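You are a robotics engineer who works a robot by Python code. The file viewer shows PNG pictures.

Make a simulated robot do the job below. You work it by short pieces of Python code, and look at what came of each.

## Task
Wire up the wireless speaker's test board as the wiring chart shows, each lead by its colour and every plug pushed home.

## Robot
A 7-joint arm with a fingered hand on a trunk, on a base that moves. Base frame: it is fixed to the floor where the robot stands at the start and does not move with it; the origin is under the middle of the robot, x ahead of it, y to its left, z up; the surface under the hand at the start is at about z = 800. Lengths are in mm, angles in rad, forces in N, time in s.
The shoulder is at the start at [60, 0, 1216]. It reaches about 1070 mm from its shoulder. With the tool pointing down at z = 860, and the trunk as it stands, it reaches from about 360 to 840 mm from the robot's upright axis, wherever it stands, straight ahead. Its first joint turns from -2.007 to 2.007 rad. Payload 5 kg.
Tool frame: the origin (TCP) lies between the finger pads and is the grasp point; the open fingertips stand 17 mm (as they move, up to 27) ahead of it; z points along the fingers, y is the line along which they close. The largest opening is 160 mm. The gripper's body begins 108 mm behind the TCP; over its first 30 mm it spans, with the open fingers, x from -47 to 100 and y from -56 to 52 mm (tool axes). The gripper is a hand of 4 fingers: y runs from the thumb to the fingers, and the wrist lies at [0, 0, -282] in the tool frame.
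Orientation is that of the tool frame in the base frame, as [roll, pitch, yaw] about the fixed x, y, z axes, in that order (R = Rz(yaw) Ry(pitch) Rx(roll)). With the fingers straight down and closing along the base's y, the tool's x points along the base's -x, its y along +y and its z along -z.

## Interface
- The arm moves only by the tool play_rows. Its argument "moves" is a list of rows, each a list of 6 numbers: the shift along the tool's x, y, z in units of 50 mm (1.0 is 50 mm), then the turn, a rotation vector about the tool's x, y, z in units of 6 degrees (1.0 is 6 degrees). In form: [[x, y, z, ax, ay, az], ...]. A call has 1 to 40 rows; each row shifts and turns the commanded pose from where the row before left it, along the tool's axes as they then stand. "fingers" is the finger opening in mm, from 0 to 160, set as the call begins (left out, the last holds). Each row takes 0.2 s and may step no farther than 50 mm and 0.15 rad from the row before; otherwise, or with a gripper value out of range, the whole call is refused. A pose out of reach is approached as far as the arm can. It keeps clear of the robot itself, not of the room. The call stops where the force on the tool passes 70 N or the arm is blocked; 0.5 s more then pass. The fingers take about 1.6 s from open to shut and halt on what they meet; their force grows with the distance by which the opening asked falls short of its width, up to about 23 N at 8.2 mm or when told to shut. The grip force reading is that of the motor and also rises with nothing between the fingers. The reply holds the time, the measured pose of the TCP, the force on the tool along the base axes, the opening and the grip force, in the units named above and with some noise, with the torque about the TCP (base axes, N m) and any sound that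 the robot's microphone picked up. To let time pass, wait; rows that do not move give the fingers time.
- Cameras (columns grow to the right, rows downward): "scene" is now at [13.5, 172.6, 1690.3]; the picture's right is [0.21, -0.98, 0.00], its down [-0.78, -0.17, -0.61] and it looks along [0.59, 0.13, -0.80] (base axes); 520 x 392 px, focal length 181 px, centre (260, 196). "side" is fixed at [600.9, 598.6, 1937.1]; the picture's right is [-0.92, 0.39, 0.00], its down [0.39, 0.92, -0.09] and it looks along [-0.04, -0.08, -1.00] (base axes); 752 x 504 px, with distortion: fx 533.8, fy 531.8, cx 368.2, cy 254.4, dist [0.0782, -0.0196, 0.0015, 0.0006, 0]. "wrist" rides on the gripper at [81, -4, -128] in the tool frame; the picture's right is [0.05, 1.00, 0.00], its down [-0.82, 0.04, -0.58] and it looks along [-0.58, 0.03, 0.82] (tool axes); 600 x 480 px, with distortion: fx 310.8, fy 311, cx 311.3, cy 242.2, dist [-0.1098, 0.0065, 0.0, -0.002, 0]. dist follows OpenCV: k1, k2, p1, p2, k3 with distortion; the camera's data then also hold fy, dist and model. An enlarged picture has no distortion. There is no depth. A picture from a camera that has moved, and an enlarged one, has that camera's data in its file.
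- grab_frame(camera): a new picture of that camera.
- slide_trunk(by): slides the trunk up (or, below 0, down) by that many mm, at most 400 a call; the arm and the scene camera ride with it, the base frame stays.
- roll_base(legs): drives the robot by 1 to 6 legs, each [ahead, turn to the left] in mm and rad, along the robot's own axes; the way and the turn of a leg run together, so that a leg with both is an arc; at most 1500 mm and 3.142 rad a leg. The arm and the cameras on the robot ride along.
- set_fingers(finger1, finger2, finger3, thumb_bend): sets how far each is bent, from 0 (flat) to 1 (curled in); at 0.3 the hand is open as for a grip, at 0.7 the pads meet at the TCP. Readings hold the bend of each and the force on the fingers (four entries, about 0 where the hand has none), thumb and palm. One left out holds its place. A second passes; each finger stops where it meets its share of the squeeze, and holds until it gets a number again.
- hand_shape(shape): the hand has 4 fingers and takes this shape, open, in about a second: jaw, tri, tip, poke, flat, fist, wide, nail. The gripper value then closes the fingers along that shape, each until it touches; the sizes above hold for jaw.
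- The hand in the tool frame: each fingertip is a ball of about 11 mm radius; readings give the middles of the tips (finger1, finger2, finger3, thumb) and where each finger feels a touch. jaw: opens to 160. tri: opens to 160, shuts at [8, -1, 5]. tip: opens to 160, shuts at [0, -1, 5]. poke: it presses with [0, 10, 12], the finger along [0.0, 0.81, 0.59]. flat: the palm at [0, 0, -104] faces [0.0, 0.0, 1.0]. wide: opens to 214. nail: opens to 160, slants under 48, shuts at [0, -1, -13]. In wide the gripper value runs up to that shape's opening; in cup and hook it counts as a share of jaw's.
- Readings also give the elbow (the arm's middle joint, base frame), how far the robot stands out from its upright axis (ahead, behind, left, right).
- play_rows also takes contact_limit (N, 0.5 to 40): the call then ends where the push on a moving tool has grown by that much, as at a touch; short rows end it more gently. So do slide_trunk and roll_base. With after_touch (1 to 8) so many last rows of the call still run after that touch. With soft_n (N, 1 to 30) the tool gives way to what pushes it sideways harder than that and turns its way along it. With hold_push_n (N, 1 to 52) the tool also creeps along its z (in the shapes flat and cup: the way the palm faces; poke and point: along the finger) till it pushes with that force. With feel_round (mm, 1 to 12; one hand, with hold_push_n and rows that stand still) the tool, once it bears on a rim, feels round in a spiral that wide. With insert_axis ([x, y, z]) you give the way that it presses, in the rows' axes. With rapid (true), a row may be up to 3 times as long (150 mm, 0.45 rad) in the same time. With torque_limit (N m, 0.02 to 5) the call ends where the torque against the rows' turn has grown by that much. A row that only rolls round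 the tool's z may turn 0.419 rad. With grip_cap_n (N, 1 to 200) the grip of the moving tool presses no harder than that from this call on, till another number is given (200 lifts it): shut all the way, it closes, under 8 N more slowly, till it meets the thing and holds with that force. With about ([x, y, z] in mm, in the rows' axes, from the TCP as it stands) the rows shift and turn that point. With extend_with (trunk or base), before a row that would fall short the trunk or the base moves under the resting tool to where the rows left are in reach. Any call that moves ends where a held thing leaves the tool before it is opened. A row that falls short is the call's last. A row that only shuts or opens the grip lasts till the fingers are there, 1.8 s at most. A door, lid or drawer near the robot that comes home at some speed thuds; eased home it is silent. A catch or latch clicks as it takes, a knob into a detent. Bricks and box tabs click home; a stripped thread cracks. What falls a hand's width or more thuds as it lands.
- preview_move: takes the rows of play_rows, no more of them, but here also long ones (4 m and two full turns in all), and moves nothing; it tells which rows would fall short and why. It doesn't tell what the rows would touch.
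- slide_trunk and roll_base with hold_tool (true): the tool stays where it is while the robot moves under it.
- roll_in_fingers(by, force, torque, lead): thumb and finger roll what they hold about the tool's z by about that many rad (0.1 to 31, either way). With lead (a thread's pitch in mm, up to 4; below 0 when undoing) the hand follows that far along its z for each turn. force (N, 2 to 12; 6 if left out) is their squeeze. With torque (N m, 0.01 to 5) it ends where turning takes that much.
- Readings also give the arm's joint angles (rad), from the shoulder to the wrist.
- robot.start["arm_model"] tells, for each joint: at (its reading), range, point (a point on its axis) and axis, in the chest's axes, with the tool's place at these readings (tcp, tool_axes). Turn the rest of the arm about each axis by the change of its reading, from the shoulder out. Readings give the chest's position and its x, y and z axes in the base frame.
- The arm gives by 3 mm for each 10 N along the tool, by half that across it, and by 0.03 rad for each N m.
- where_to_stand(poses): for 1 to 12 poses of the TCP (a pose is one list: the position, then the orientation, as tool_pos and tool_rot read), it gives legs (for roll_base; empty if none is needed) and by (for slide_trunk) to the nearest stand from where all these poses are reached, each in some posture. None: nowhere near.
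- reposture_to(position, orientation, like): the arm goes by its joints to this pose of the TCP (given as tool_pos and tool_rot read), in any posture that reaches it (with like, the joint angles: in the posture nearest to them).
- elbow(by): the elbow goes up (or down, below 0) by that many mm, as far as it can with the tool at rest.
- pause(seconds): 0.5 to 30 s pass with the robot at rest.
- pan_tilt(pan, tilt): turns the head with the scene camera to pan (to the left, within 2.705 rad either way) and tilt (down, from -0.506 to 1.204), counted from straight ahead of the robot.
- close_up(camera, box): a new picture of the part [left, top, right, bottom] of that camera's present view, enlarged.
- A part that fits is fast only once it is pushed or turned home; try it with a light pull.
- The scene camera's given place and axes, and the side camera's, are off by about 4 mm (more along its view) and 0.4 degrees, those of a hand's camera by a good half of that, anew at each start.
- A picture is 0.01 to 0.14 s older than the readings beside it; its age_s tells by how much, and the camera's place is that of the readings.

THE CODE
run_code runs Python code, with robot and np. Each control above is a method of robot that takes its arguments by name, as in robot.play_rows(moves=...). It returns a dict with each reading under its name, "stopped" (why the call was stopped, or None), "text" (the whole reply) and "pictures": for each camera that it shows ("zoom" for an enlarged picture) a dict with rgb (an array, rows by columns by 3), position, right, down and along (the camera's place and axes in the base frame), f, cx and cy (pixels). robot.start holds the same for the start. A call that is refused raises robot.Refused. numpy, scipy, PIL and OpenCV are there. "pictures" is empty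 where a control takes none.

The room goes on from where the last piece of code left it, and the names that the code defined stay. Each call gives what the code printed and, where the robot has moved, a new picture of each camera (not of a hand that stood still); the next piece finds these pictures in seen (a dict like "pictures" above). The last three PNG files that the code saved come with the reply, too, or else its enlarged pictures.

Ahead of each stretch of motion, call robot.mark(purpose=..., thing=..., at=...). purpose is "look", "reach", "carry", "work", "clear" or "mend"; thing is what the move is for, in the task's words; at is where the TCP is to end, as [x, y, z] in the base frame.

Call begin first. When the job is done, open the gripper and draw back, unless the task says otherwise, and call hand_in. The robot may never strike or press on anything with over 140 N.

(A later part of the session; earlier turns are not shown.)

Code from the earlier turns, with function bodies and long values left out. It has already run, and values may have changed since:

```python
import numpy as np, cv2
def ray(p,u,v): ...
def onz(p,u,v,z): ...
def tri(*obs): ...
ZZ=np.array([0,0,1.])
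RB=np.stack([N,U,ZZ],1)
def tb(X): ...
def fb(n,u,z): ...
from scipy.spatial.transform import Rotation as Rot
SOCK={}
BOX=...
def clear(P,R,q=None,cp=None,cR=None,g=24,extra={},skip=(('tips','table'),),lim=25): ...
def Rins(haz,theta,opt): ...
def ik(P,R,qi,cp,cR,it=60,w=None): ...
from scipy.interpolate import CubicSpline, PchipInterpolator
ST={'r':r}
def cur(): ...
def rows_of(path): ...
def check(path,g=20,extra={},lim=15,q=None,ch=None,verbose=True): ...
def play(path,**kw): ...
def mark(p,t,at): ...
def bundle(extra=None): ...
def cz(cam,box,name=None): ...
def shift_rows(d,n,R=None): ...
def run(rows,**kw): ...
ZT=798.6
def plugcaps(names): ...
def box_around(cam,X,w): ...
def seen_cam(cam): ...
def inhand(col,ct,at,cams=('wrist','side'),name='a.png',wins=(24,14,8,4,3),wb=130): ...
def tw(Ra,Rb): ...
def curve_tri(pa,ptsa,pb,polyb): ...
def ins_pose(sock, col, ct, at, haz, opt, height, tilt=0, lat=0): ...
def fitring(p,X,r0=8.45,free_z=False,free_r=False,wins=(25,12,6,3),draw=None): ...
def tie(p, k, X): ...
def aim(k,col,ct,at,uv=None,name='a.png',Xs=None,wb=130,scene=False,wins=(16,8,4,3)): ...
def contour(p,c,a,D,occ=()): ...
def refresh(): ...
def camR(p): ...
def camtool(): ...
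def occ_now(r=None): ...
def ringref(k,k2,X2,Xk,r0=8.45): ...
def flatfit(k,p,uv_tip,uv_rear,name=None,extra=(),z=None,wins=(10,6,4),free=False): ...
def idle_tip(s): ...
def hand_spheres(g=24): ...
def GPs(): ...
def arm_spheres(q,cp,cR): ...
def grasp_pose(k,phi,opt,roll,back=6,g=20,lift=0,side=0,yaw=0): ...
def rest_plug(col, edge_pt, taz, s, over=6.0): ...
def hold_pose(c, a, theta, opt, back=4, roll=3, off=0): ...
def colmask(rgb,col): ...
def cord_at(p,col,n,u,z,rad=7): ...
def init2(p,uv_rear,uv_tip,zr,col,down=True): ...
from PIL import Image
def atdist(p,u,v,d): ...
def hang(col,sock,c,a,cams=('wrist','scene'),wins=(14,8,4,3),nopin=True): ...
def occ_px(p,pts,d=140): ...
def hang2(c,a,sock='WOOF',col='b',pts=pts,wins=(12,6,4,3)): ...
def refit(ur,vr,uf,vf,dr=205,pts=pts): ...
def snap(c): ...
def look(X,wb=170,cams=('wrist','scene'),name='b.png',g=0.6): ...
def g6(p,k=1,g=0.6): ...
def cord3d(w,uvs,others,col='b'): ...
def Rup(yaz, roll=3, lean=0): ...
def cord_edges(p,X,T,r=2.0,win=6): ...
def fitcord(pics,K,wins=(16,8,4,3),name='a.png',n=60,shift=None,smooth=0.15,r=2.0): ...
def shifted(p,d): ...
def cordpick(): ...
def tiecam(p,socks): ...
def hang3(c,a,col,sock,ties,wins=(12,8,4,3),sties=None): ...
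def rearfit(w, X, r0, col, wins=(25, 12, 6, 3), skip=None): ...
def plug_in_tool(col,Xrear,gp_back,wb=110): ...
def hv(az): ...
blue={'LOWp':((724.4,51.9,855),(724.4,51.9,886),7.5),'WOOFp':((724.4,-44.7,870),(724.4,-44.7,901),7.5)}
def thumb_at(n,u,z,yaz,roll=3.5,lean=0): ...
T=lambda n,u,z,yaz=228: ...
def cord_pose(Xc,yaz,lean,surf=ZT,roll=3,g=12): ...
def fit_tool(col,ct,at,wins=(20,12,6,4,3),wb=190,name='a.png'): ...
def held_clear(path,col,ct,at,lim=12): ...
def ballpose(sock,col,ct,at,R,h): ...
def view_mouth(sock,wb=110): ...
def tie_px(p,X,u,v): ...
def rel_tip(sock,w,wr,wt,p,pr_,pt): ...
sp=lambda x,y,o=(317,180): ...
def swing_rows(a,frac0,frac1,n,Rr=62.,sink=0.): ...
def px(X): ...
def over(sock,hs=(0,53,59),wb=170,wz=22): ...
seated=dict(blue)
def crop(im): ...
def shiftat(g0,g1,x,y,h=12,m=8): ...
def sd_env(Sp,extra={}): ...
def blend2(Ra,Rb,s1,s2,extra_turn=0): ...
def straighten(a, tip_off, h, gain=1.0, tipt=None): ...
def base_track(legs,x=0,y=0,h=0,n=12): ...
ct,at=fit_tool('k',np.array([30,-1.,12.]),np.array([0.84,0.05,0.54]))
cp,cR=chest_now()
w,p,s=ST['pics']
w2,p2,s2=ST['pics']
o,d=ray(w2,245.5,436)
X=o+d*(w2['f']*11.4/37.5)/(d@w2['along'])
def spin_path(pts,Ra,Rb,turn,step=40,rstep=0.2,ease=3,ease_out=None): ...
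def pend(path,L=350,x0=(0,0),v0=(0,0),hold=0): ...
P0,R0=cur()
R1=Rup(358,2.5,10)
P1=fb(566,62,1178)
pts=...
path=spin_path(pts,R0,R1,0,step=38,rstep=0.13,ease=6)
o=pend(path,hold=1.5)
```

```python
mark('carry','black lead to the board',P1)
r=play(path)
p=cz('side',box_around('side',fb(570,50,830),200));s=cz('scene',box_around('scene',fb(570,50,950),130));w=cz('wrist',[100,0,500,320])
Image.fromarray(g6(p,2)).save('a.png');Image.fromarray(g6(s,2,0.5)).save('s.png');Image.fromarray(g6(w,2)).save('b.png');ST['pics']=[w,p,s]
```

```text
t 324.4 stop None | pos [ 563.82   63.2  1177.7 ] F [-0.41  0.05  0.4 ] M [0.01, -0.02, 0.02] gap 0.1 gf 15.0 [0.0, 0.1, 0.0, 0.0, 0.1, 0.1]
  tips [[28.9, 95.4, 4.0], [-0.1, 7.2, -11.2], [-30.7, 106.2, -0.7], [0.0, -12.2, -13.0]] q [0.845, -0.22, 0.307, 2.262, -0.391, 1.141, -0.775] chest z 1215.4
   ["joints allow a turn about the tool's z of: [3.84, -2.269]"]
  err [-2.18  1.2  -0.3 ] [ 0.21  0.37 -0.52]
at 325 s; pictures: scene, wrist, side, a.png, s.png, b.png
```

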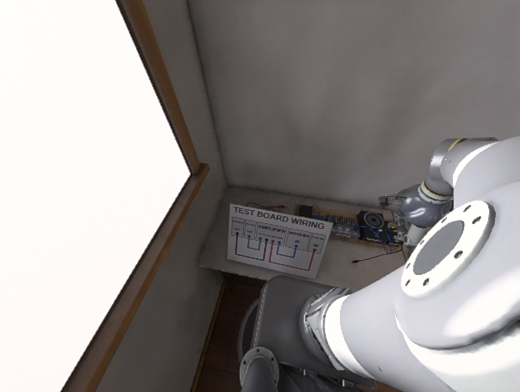

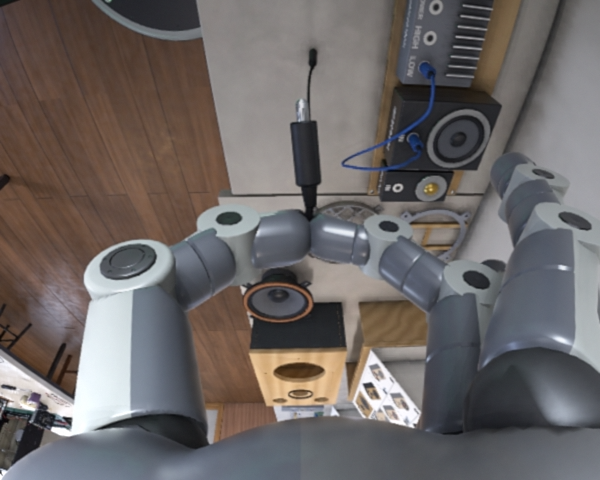

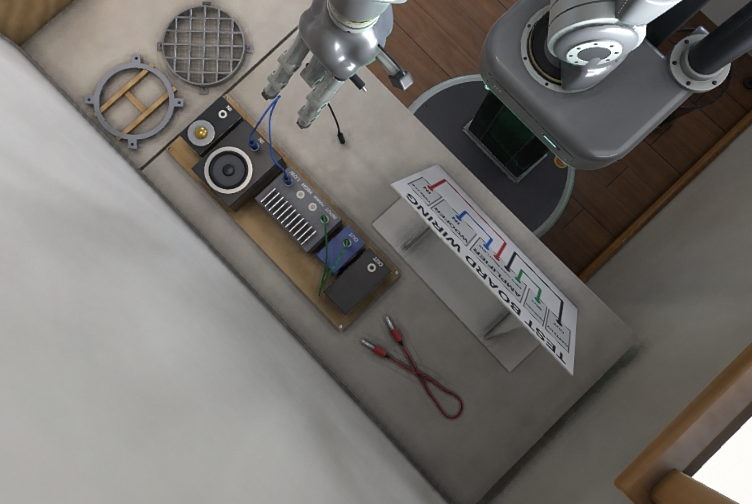

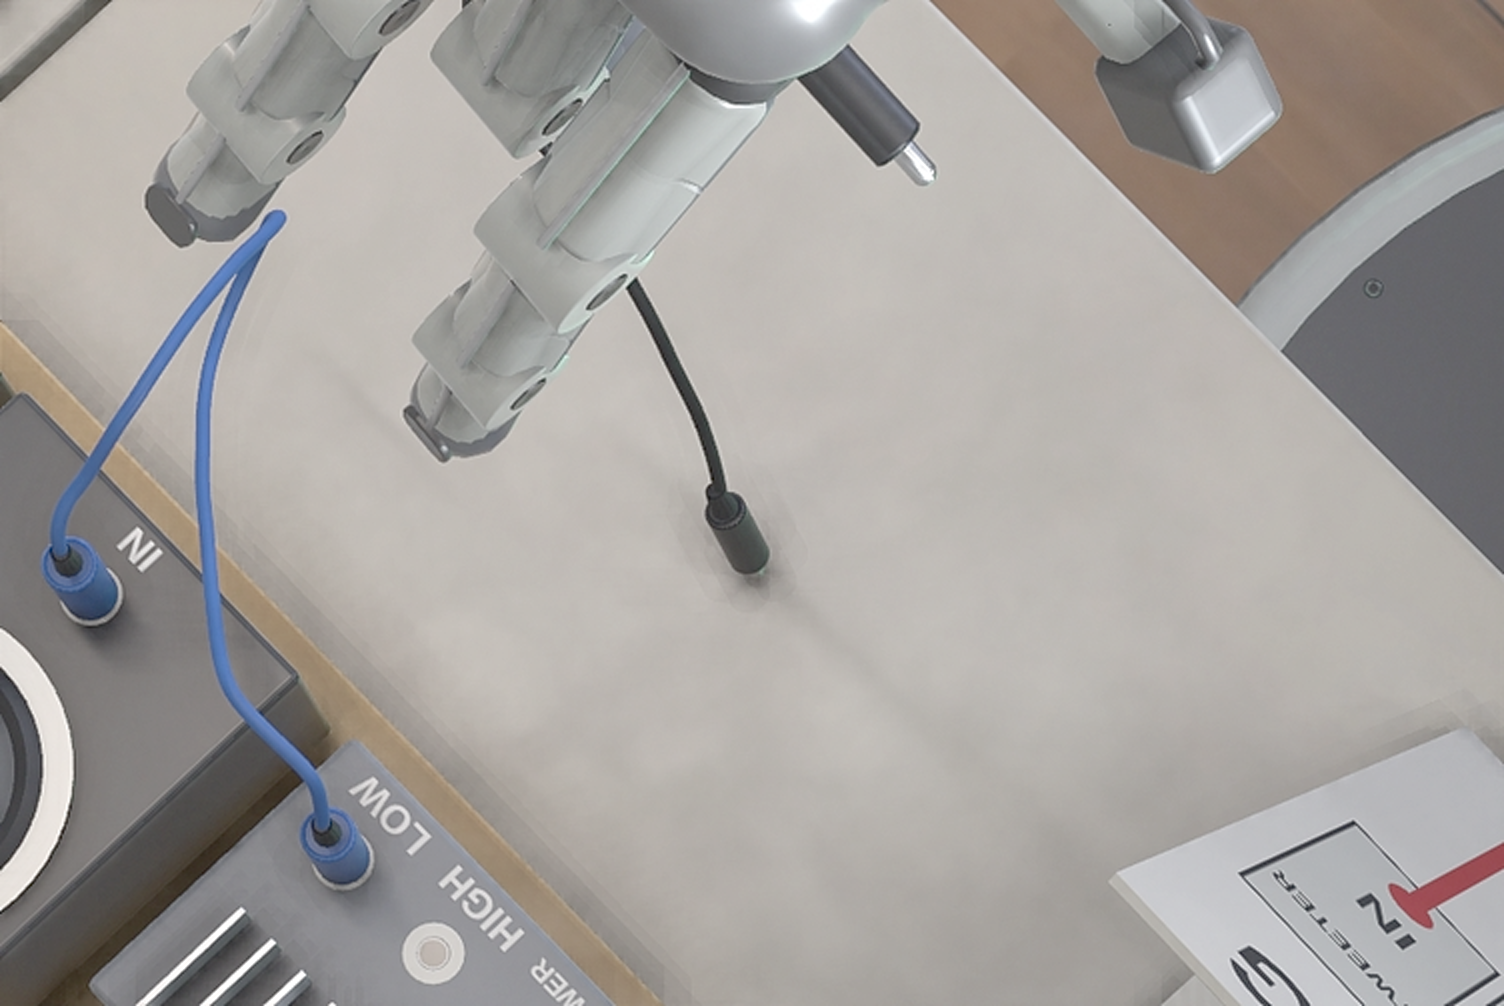

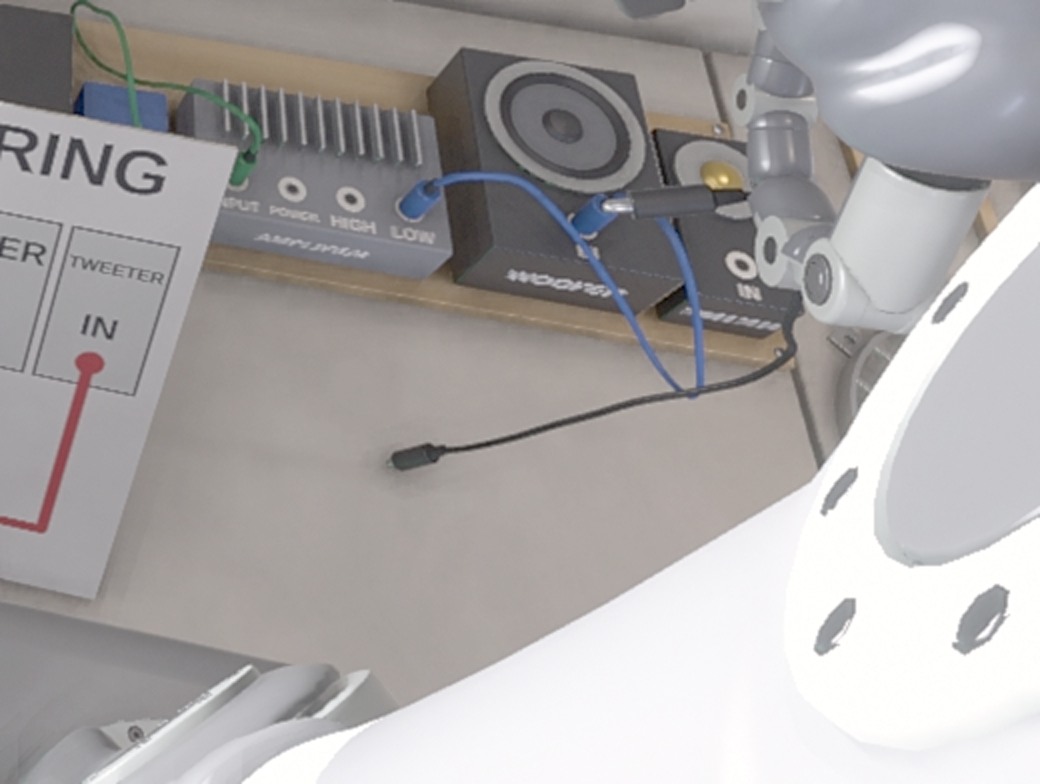

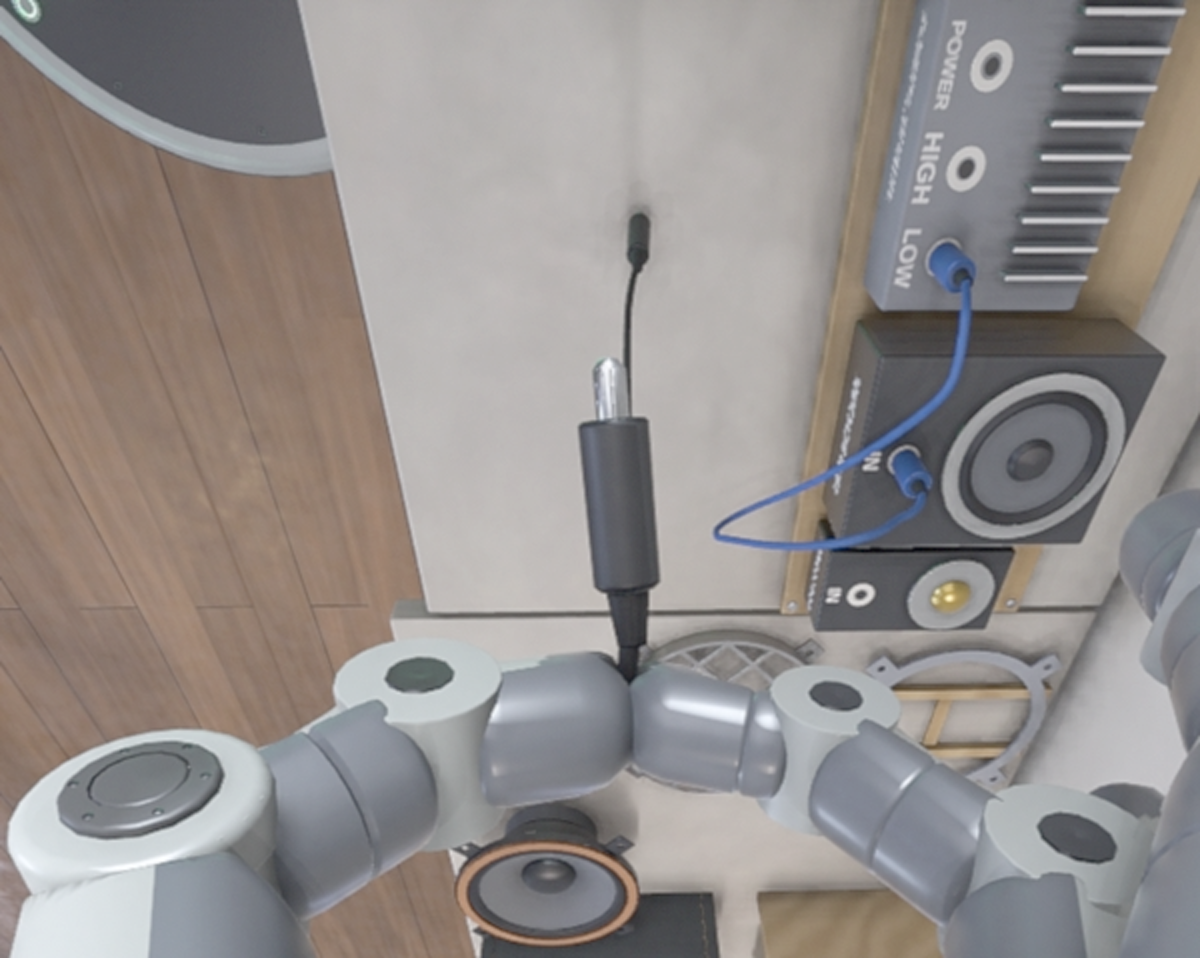

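```python
w,p,s=ST['pics'];tipk=onz(p,379,289,ZT);print(tb(tipk))
P0,R0=cur();R1=Rins(86,70,'P');P1=SOCK['BAT']+fb(0,-2.5,47.5+16)-R1@np.array([11.5,-1.5,-3]);print(tb(P1))
pts=[(0,0,P0),(0.1,0.2,fb(655,108,1160)),(0.35,0.5,fb(732,172,1100)),(0.7,0.8,fb(745,250,1025)),(0.97,1,fb(730,291,968)),(1,1,P1)]
path=spin_path(pts,R0,R1,0,step=24,rstep=0.10);q=check(path,g=0,extra=seated,lim=35)
print([int(np.linalg.norm(P-tipk)) for P,R in path])
blue_=blue;blue=seated;held_clear(path,'k',ct,at,30);blue=blue_
print(robot.preview_move(moves=rows_of(path))['text'])
```

```text
[578.74  59.86 798.6 ]
[725.34 289.79 936.49]
rows 24 q end [-0.32  1.07  0.3   1.68 -1.74  2.02  0.67] 
 near: [(32.2, 24, ('f1', 'bat')), (34.0, 24, ('f1', 'g2'))]
[379, 378, 377, 375, 374, 372, 372, 370, 367, 364, 361, 357, 353, 349, 346, 344, 342, 339, 337, 336, 334, 329, 319, 310, 305]
 plug near: {'bat': (16.9, 24)}
every row is in reach
fingertips at the last pose, as now bent (base frame): [[666.0, 560.0, 907.0], [580.0, 539.0, 940.0], [681.0, 547.0, 965.0], [562.0, 535.0, 941.0]]
at 325 s; pictures: scene, wrist, side
```

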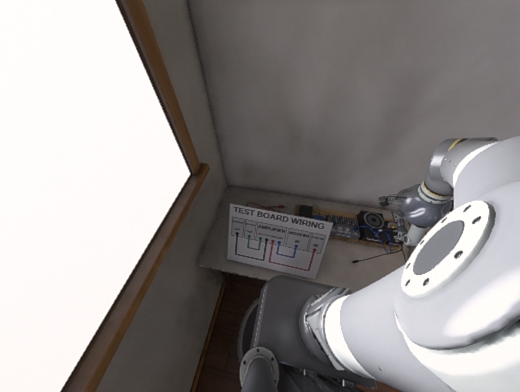

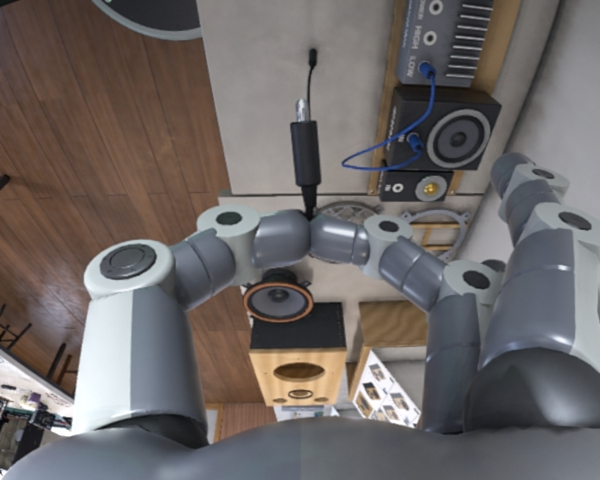

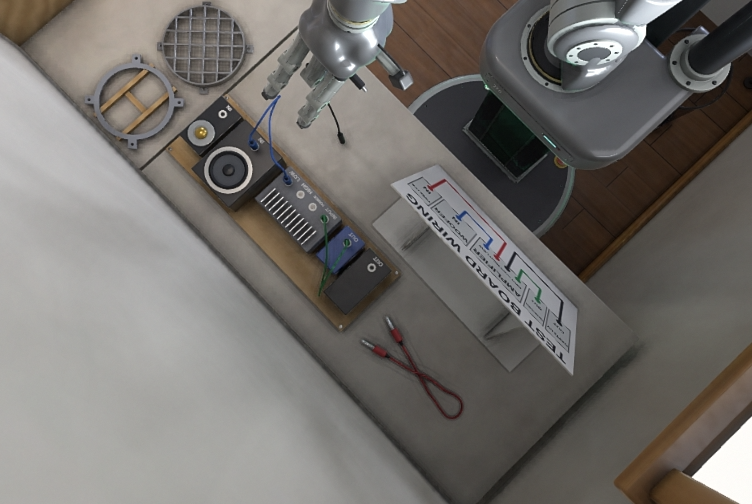

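```python
pts=[(0,0,P0),(0.1,0.2,fb(655,108,1148)),(0.35,0.5,fb(730,172,1083)),(0.7,0.8,fb(743,248,1012)),(0.97,1,fb(730,286,964)),(1,1,P1)]
path=spin_path(pts,R0,R1,0,step=24,rstep=0.10);q=check(path,g=0,extra=seated,lim=30)
print([int(np.linalg.norm(P-tipk)) for P,R in path][::2]);blue=seated;held_clear(path,'k',ct,at,30);blue=blue_
mark('carry','black plug to BATTERY OUT',P1)
r=play(path)
ct,at=fit_tool('k',np.array([34,-2.5,3.]),np.array([0.95,-0.03,0.31]),wins=(12,8,4,3))
Pc,Rc=camtool();a=Rc@at;tip=Pc+Rc@ct+23.5*a;print('a',tb(a),'tip-sock',tb(tip-SOCK['BAT']))
over('BAT',(0,25,53,63,74),wb=190,wz=28)
p=cz('side',box_around('side',fb(650,170,830),220));Image.fromarray(g6(p,2)).save('s.png')
```

```text
rows 23 q end [-0.34  1.07  0.28  1.68 -1.72  2.    0.67] 
 near: []
[379, 374, 366, 359, 352, 345, 337, 332, 329, 327, 322, 309]
 plug near: {'bat': (16.9, 23)}
t 329.8 stop None | pos [724.52 291.12 937.1 ] F [-0.04 -0.09  0.2 ] M [-0.01, 0.01, 0.01] gap 0.1 gf 14.9 [0.0, 0.1, 0.1, 0.0, 0.0, 0.0]
  tips [[28.9, 95.4, 4.0], [-0.1, 7.2, -11.2], [-30.7, 106.2, -0.7], [0.0, -12.2, -13.0]] q [-0.339, 1.073, 0.279, 1.676, -1.724, 2.005, 0.674] chest z 1215.8
   ["joints allow a turn about the tool's z of: [2.793, -3.665]"]
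  err [-0.81  1.33  0.61] [-0.14 -0.1   0.09]
fit c [721.34 299.95 903.84] a [0.036, -0.035, -0.999] r 5.70 n 61 med res 0.95 shift 
in tool c [32.64 -2.83  5.48] a [0.928, 0.036, 0.371] theta 68.2 sleeve end [10.37 -3.71 -3.43] lean from down 2.9
a [ 0.04 -0.03 -1.  ] tip-sock [-2.3   0.09 17.25]
0 [484.82 508.42]
25 [486.7  464.04]
53 [488.92 411.77]
63 [489.74 392.41]
74 [490.66 370.67]
at 330 s; pictures: scene, wrist, side, a.png, b.png, s.png
```

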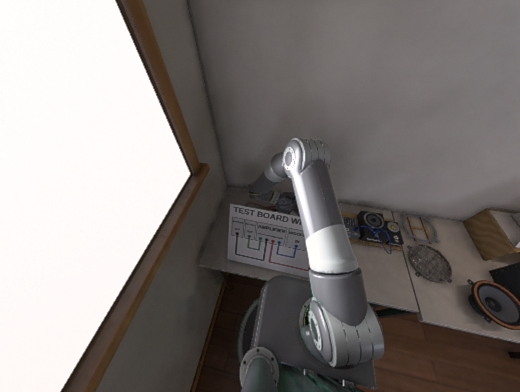

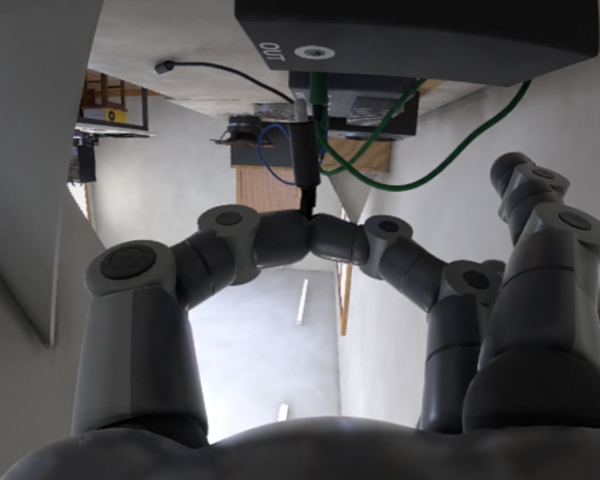

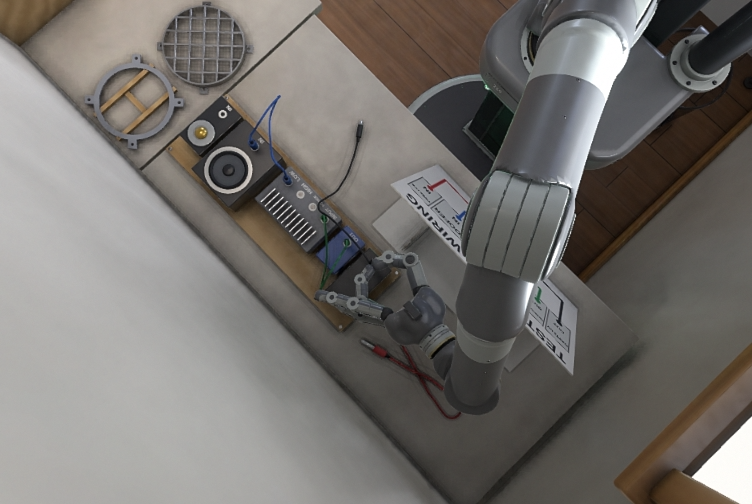

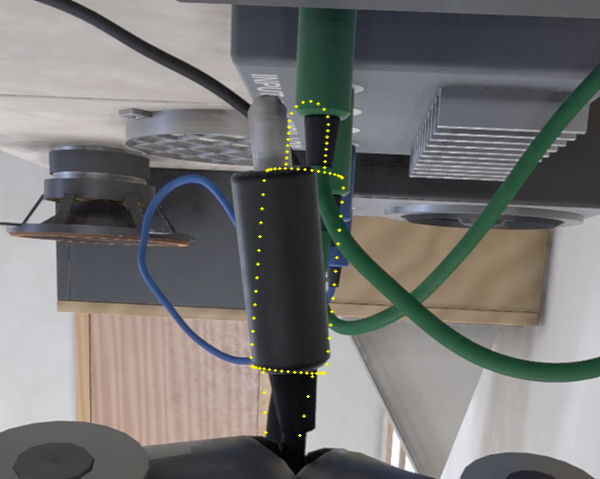

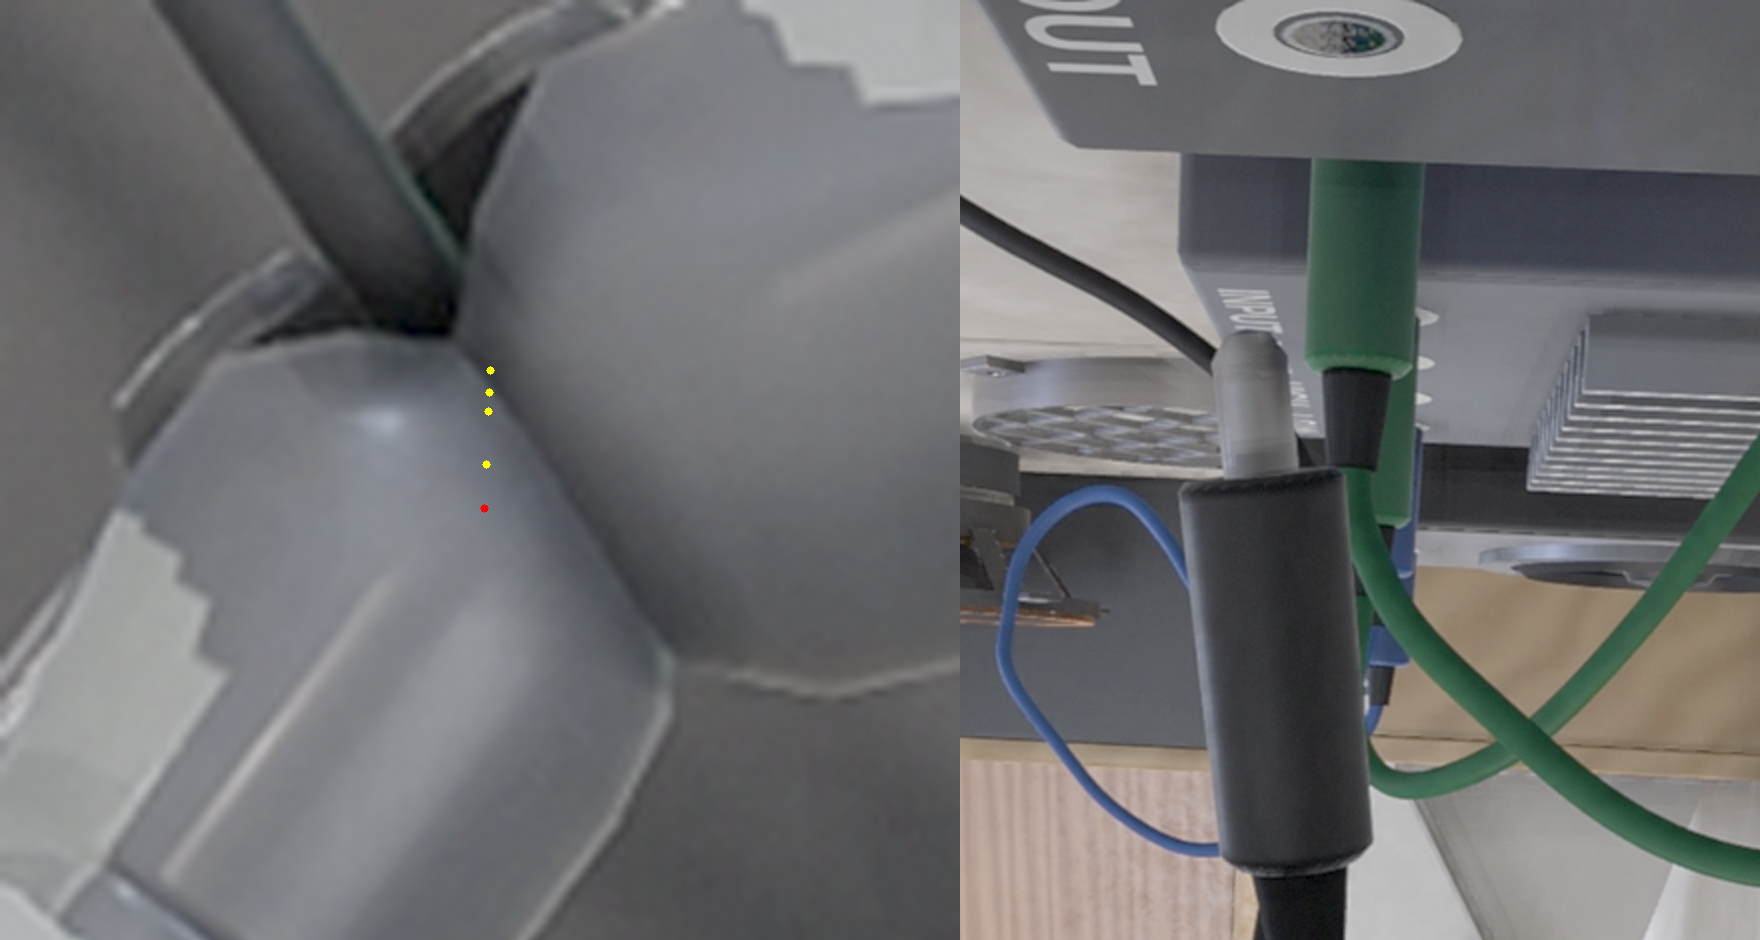

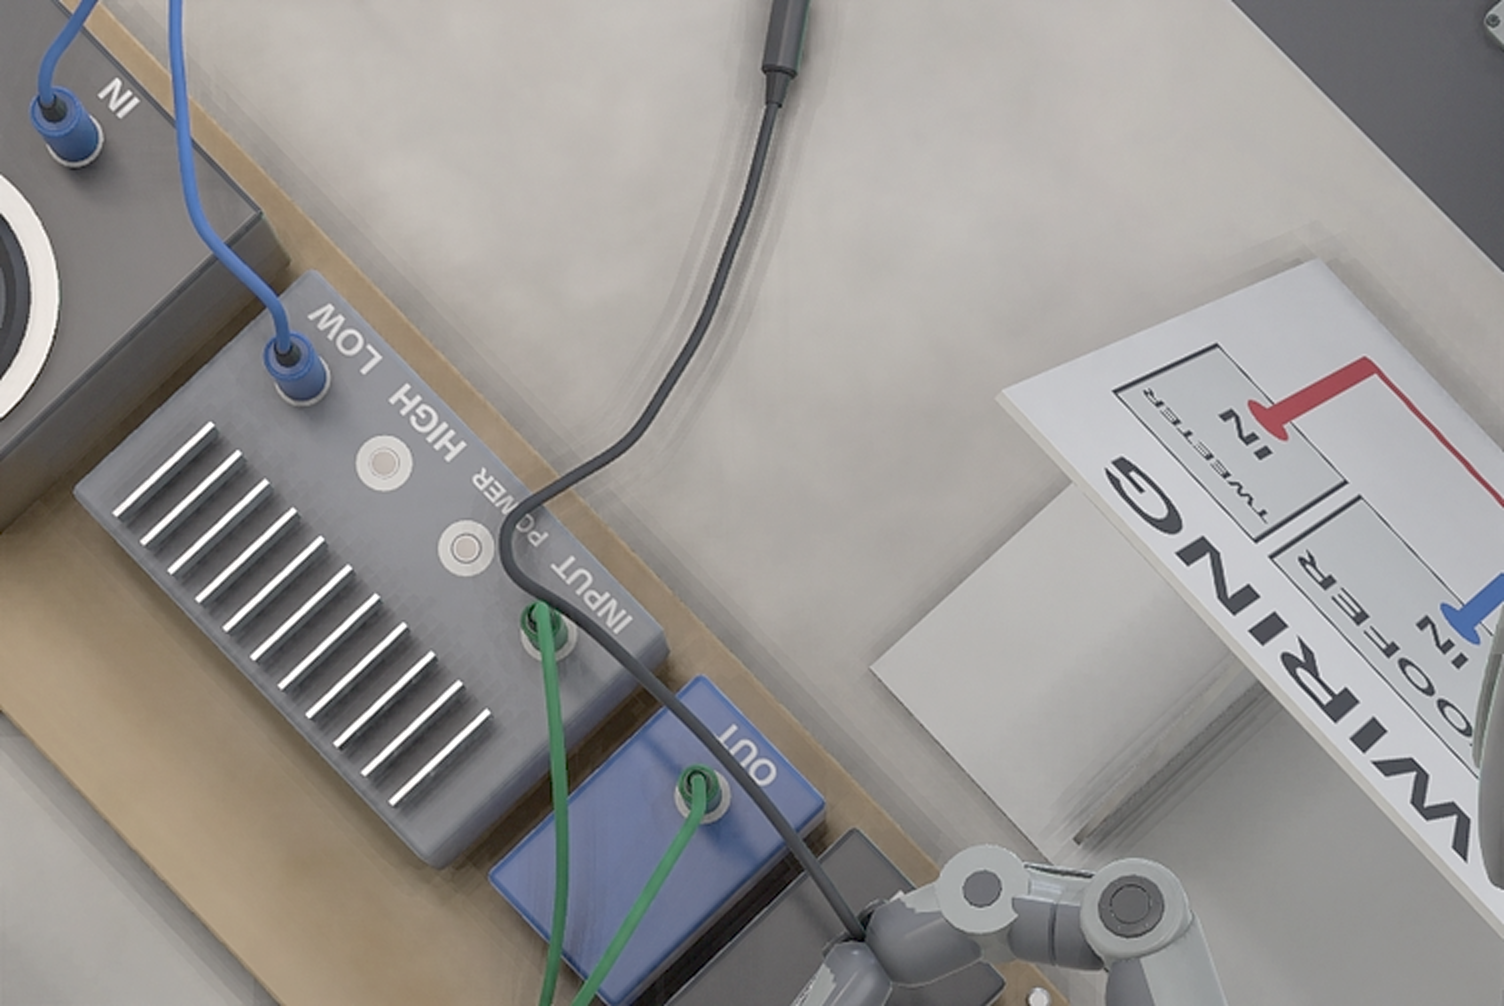

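```python
ct,at=fit_tool('k',np.array([33,-5.3,4.]),np.array([0.93,-0.13,0.34]),wins=(8,5,3,3))
Pc,Rc=camtool();a=Rc@at;tip=Pc+Rc@ct+23.5*a;print('a',tb(a),'tip-sock',tb(tip-SOCK['BAT']))
def ring3(w,sock):
    # ring centre in the wrist camera's own terms: direction from the fit, range from its known size
    X,rr,n,rs=fitring(w,SOCK[sock]);o=np.array(w['position']);X2=o+(X-o)*8.5/rr;print('ring',tb(X-SOCK[sock]),'r %.2f'%rr,n,round(rs,2),'by size',tb(X2-SOCK[sock]));return X2
w=cz('wrist',box_around('wrist',SOCK['BAT']+[0,0,12],130));X=ring3(w,'BAT');print('tip-ring',tb(tip-X));Image.fromarray(g6(w,2)).save('b.png')
```

```text
fit c [719.31 300.83 903.49] a [-0.133, 0.1, -0.986] r 5.72 n 90 med res 0.68 shift 
in tool c [33.29 -4.73  4.98] a [0.958, -0.141, 0.251] theta 75.3 sleeve end [10.31 -1.35 -1.05] lean from down 9.6
a [-0.13  0.1  -0.99] tip-sock [-8.12  4.06 17.11]
ring [ 2.1   4.91 -0.  ] r 8.45 8 0.8 by size [ 2.09  4.09 -0.25]
tip-ring [-10.21  -0.03  17.36]
at 330 s; pictures: a.png, b.png
```

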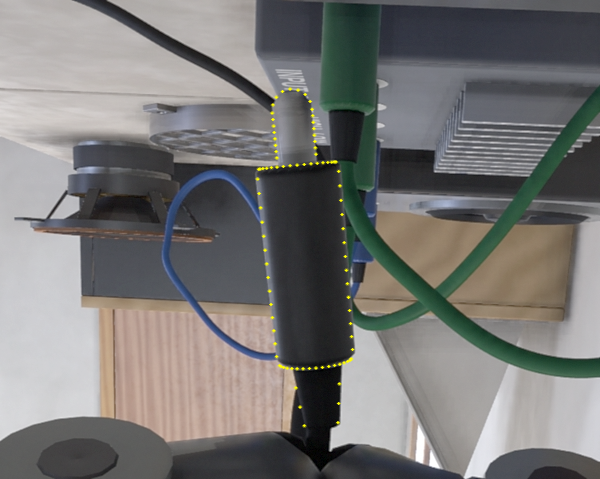

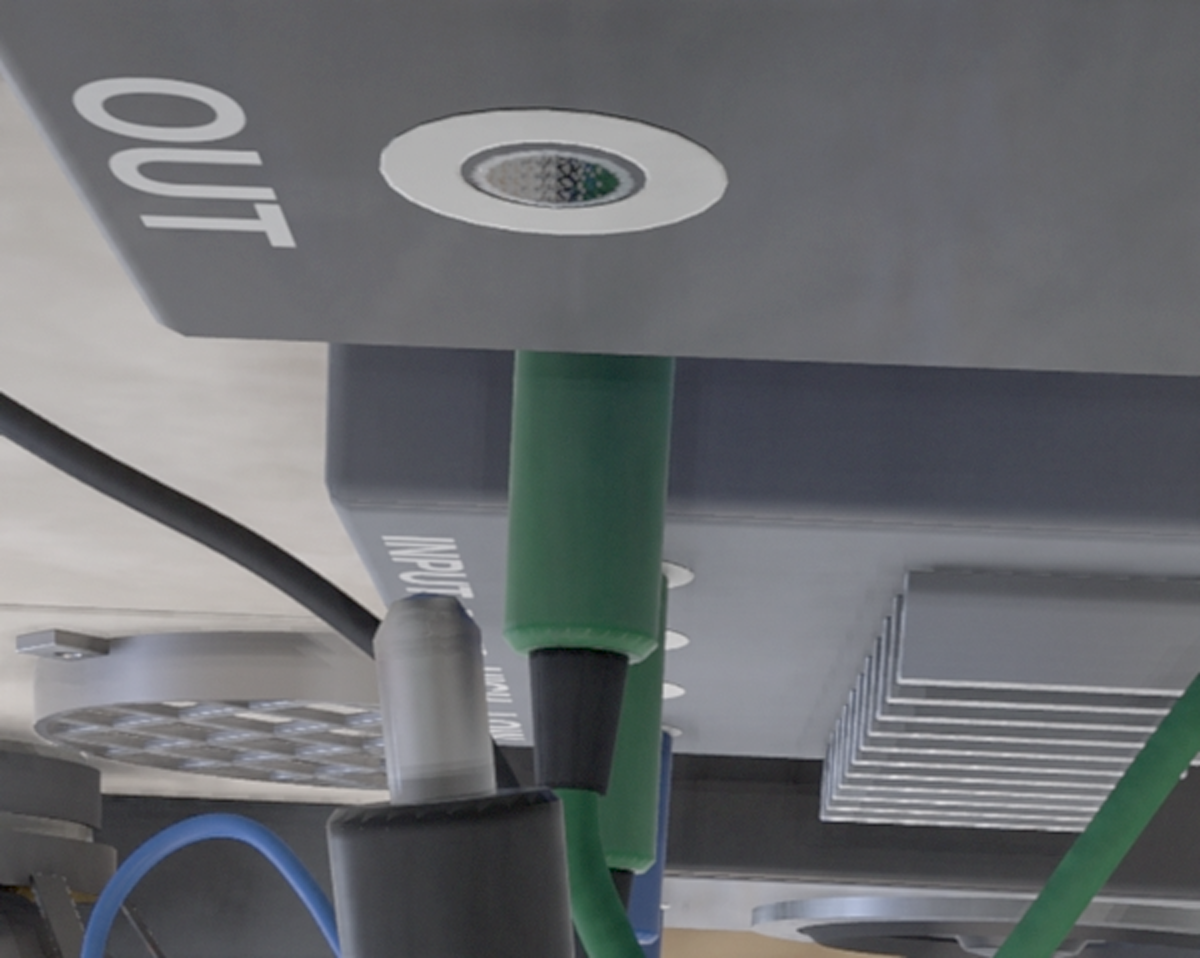

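```python
def ring_seed(w,sock,u,v,wpx):
    o,d=ray(w,u,v);X=o+d*(w['f']*16.9/wpx)/(d@w['along']);X,rr,n,rs=fitring(w,X,free_z=True,wins=(6,3,3));print('ring',tb(X-SOCK[sock]),n,round(rs,2));return X
X=ring_seed(w,'BAT',276.5,85.3,173.7)
for wb in(130,150,115):
    ct,at=fit_tool('k',ct,at,wins=(4,3,2),wb=wb)
    Pc,Rc=camtool();a=Rc@at;tip=Pc+Rc@ct+23.5*a;print('  a',tb(a),'tip-ring',tb(tip-X))
```

```text
ring [-2.83  0.72 -2.11] 70 0.25
fit c [719.4  301.45 903.61] a [-0.134, 0.087, -0.987] r 5.73 n 85 med res 0.69 shift 
in tool c [33.4  -4.69  4.35] a [0.954, -0.141, 0.264] theta 74.5 sleeve end [10.5  -1.3  -1.99] lean from down 9.2
  a [-0.13  0.09 -0.99] tip-ring [-5.23  3.65 19.31]
fit c [719.39 301.43 903.61] a [-0.134, 0.088, -0.987] r 5.72 n 90 med res 0.70 shift 
in tool c [33.39 -4.69  4.37] a [0.954, -0.142, 0.263] theta 74.6 sleeve end [10.49 -1.29 -1.95] lean from down 9.2
  a [-0.13  0.09 -0.99] tip-ring [-5.24  3.65 19.32]
fit c [719.76 306.79 902.9 ] a [-0.125, 0.274, -0.954] r 5.72 n 58 med res 0.41 shift 
in tool c [35.89 -4.69 -0.44] a [0.986, -0.145, 0.077] theta 85.5 sleeve end [12.21 -1.21 -2.28] lean from down 17.5
  a [-0.13  0.27 -0.95] tip-ring [-4.66 13.38 19.4 ]
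at 330 s; pictures: a.png
```

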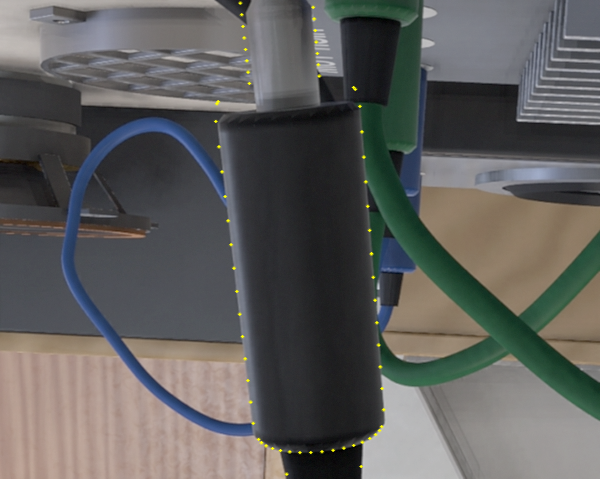

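```python
SOCK['BAT'][2]=861.2;BOX['bat']=([699,265.5,811],[828,330.5,861.5])
ct=np.array([33.39,-4.69,4.37]);at=np.array([0.954,-0.142,0.263]);a=fb(-0.134,0.08,-0.987)
path=straighten(a,fb(-5.24,3.3,19.3),3.5,1.17,ct+23.5*at);q=check(path,g=0,extra=seated,lim=30)
Pe,Re=path[-1];print(clear(Pe-ZZ*16,Re,ik(Pe-ZZ*16,Re,q,cp,cR)[0],cp,cR,g=0,extra=seated,lim=30))
r=play(path)
ct,at=fit_tool('k',ct+[0,0.4,0],at+[0,0.02,0],wins=(6,4,3,2),wb=160)
Pc,Rc=camtool();a=Rc@at;tip=Pc+Rc@ct+23.5*a;print('a',tb(a),'tip-sock',tb(tip-SOCK['BAT']))
w=cz('wrist',box_around('wrist',SOCK['BAT']+[0,0,6],100));Image.fromarray(g6(w,2)).save('b.png');ST['pics']=[w]
X2,rr,n,rs=fitring(w,X,free_z=True,wins=(25,12,6,3));print('ring',tb(X2-SOCK['BAT']),n,rs,'tip-ring',tb(tip-X2))
```

```text
rows 9 q end [-0.4   1.14  0.24  1.66 -1.78  2.05  0.85] 
 near: [(20.5, 9, ('fore', 'chart'))]
[(16.4, 'fore', 'chart'), (19.5, 'f1', 'bat'), (29.7, 'f1', 'g2')]
t 332.2 stop None | pos [722.27 291.65 922.  ] F [-0.07  0.67  0.1 ] M [0.0, 0.03, 0.05] gap 0.1 gf 14.9 [0.0, 0.0, 0.1, 0.0, 0.1, 0.1]
  tips [[28.9, 95.4, 4.0], [-0.1, 7.2, -11.2], [-30.7, 106.2, -0.7], [0.0, -12.2, -13.0]] q [-0.401, 1.143, 0.23, 1.653, -1.77, 2.046, 0.84] chest z 1215.7
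   ["joints allow a turn about the tool's z of: [2.618, -3.84]"]
  err [ 1.44 -1.51 -0.39] [ 0.02  0.1  -0.19]
fit c [723.26 298.12 887.03] a [-0.004, 0.021, -1.0] r 5.70 n 90 med res 0.48 shift 
in tool c [33.15 -4.72  5.61] a [0.957, -0.168, 0.236] theta 76.2 sleeve end [10.17 -0.7  -0.04] lean from down 1.2
a [-0.    0.02 -1.  ] tip-sock [-1.15 -0.52  2.34]
ring [  -7.63 -101.62  -12.97] 38 0.6637008948081313 tip-ring [  6.48 101.1   15.31]
at 332 s; pictures: scene, wrist, side, a.png, b.png
```

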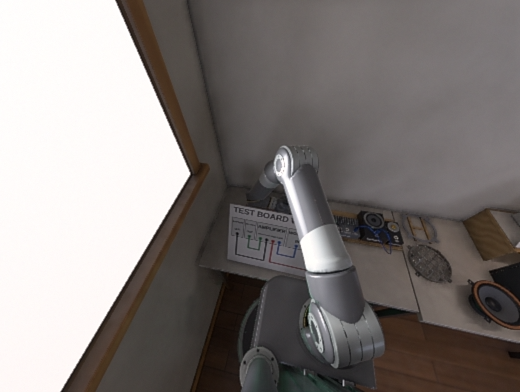

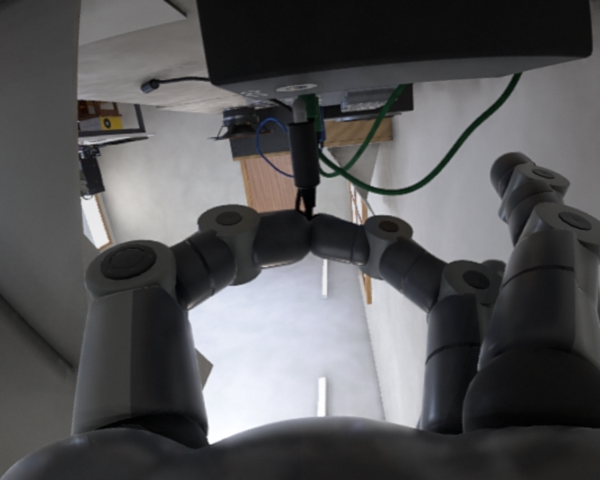

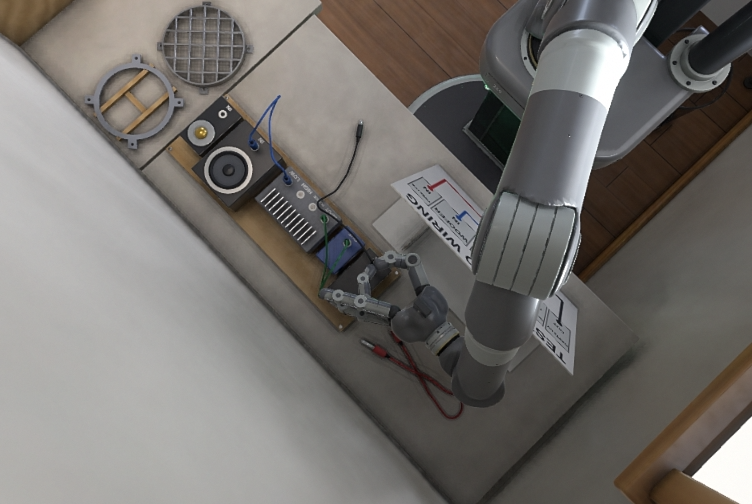

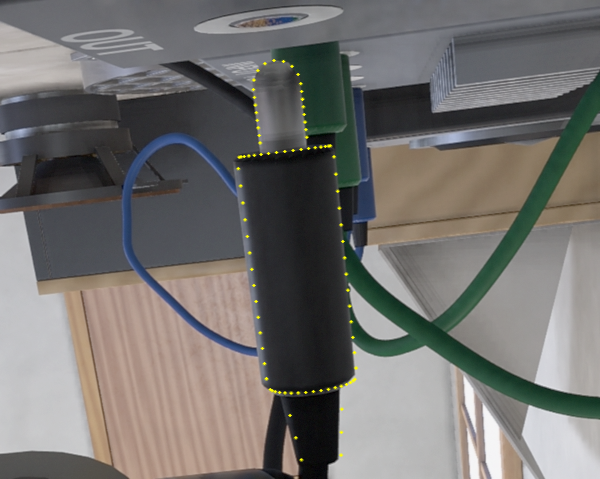

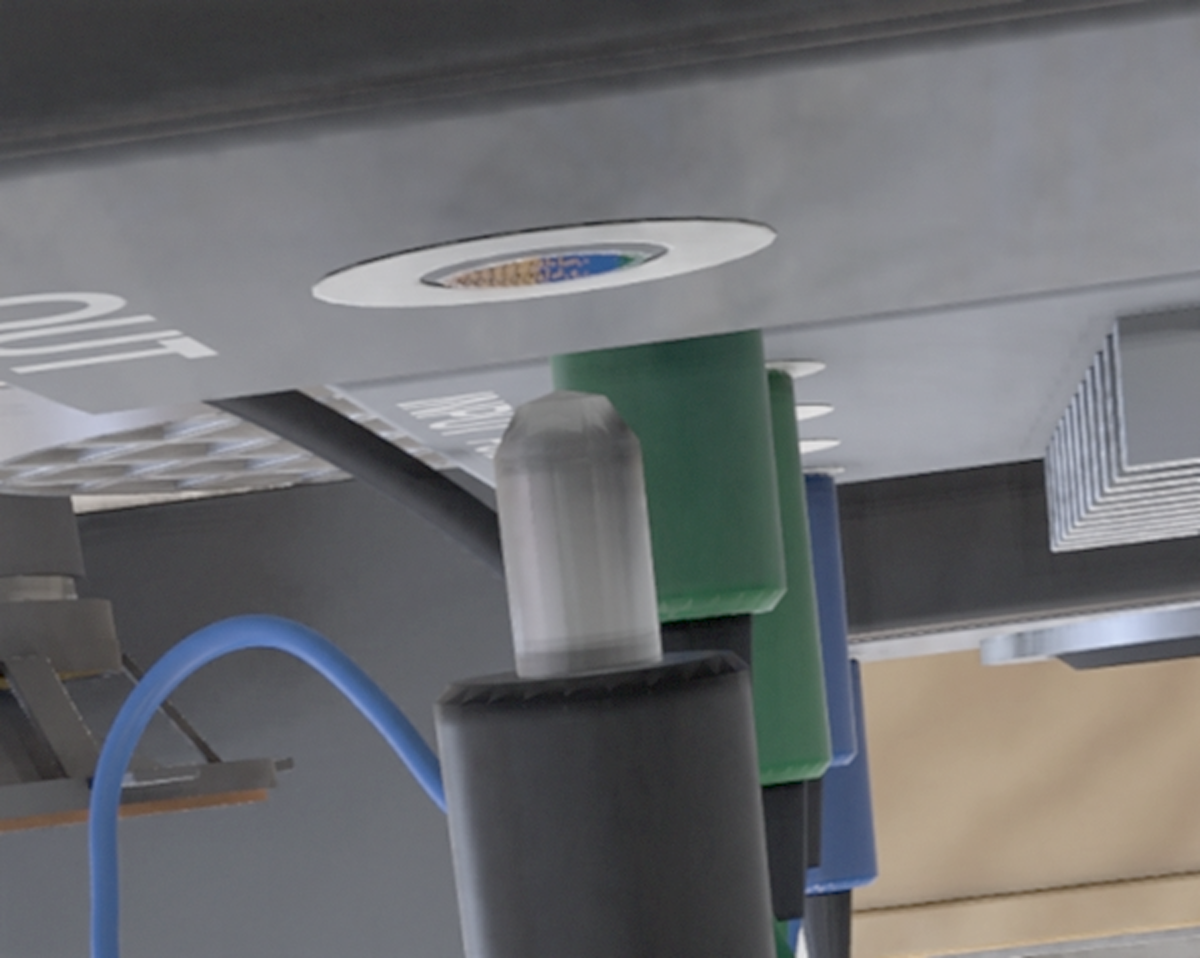

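```python
X2=ring_seed(w,'BAT',272.3,131.3,234.4);print('tip-ring',tb(tip-X2))
o,d=ray(w,272.3,131.3);X3=o+d*(w['f']*16.9/234.4)/(d@w['along']);print('seed only',tb(tip-X3))
o,d=ray(w,298,350);Xb=o+d*(w['f']*11.4/156.5)/(d@w['along']);print('body front by width',tb(Xb-X3))
over('BAT',(0,14,42,52,61),wb=120,wz=12)
```

```text
ring [-1.19  0.21 -1.69] 65 0.46
tip-ring [ 0.03 -0.73  4.02]
seed only [-0.11 -1.44  4.02]
body front by width [ 0.4   4.14 14.86]
0 [484.48 505.53]
14 [485.52 481.05]
42 [487.68 430.12]
52 [488.47 411.26]
61 [489.21 393.97]
at 332 s; pictures: b.png
```

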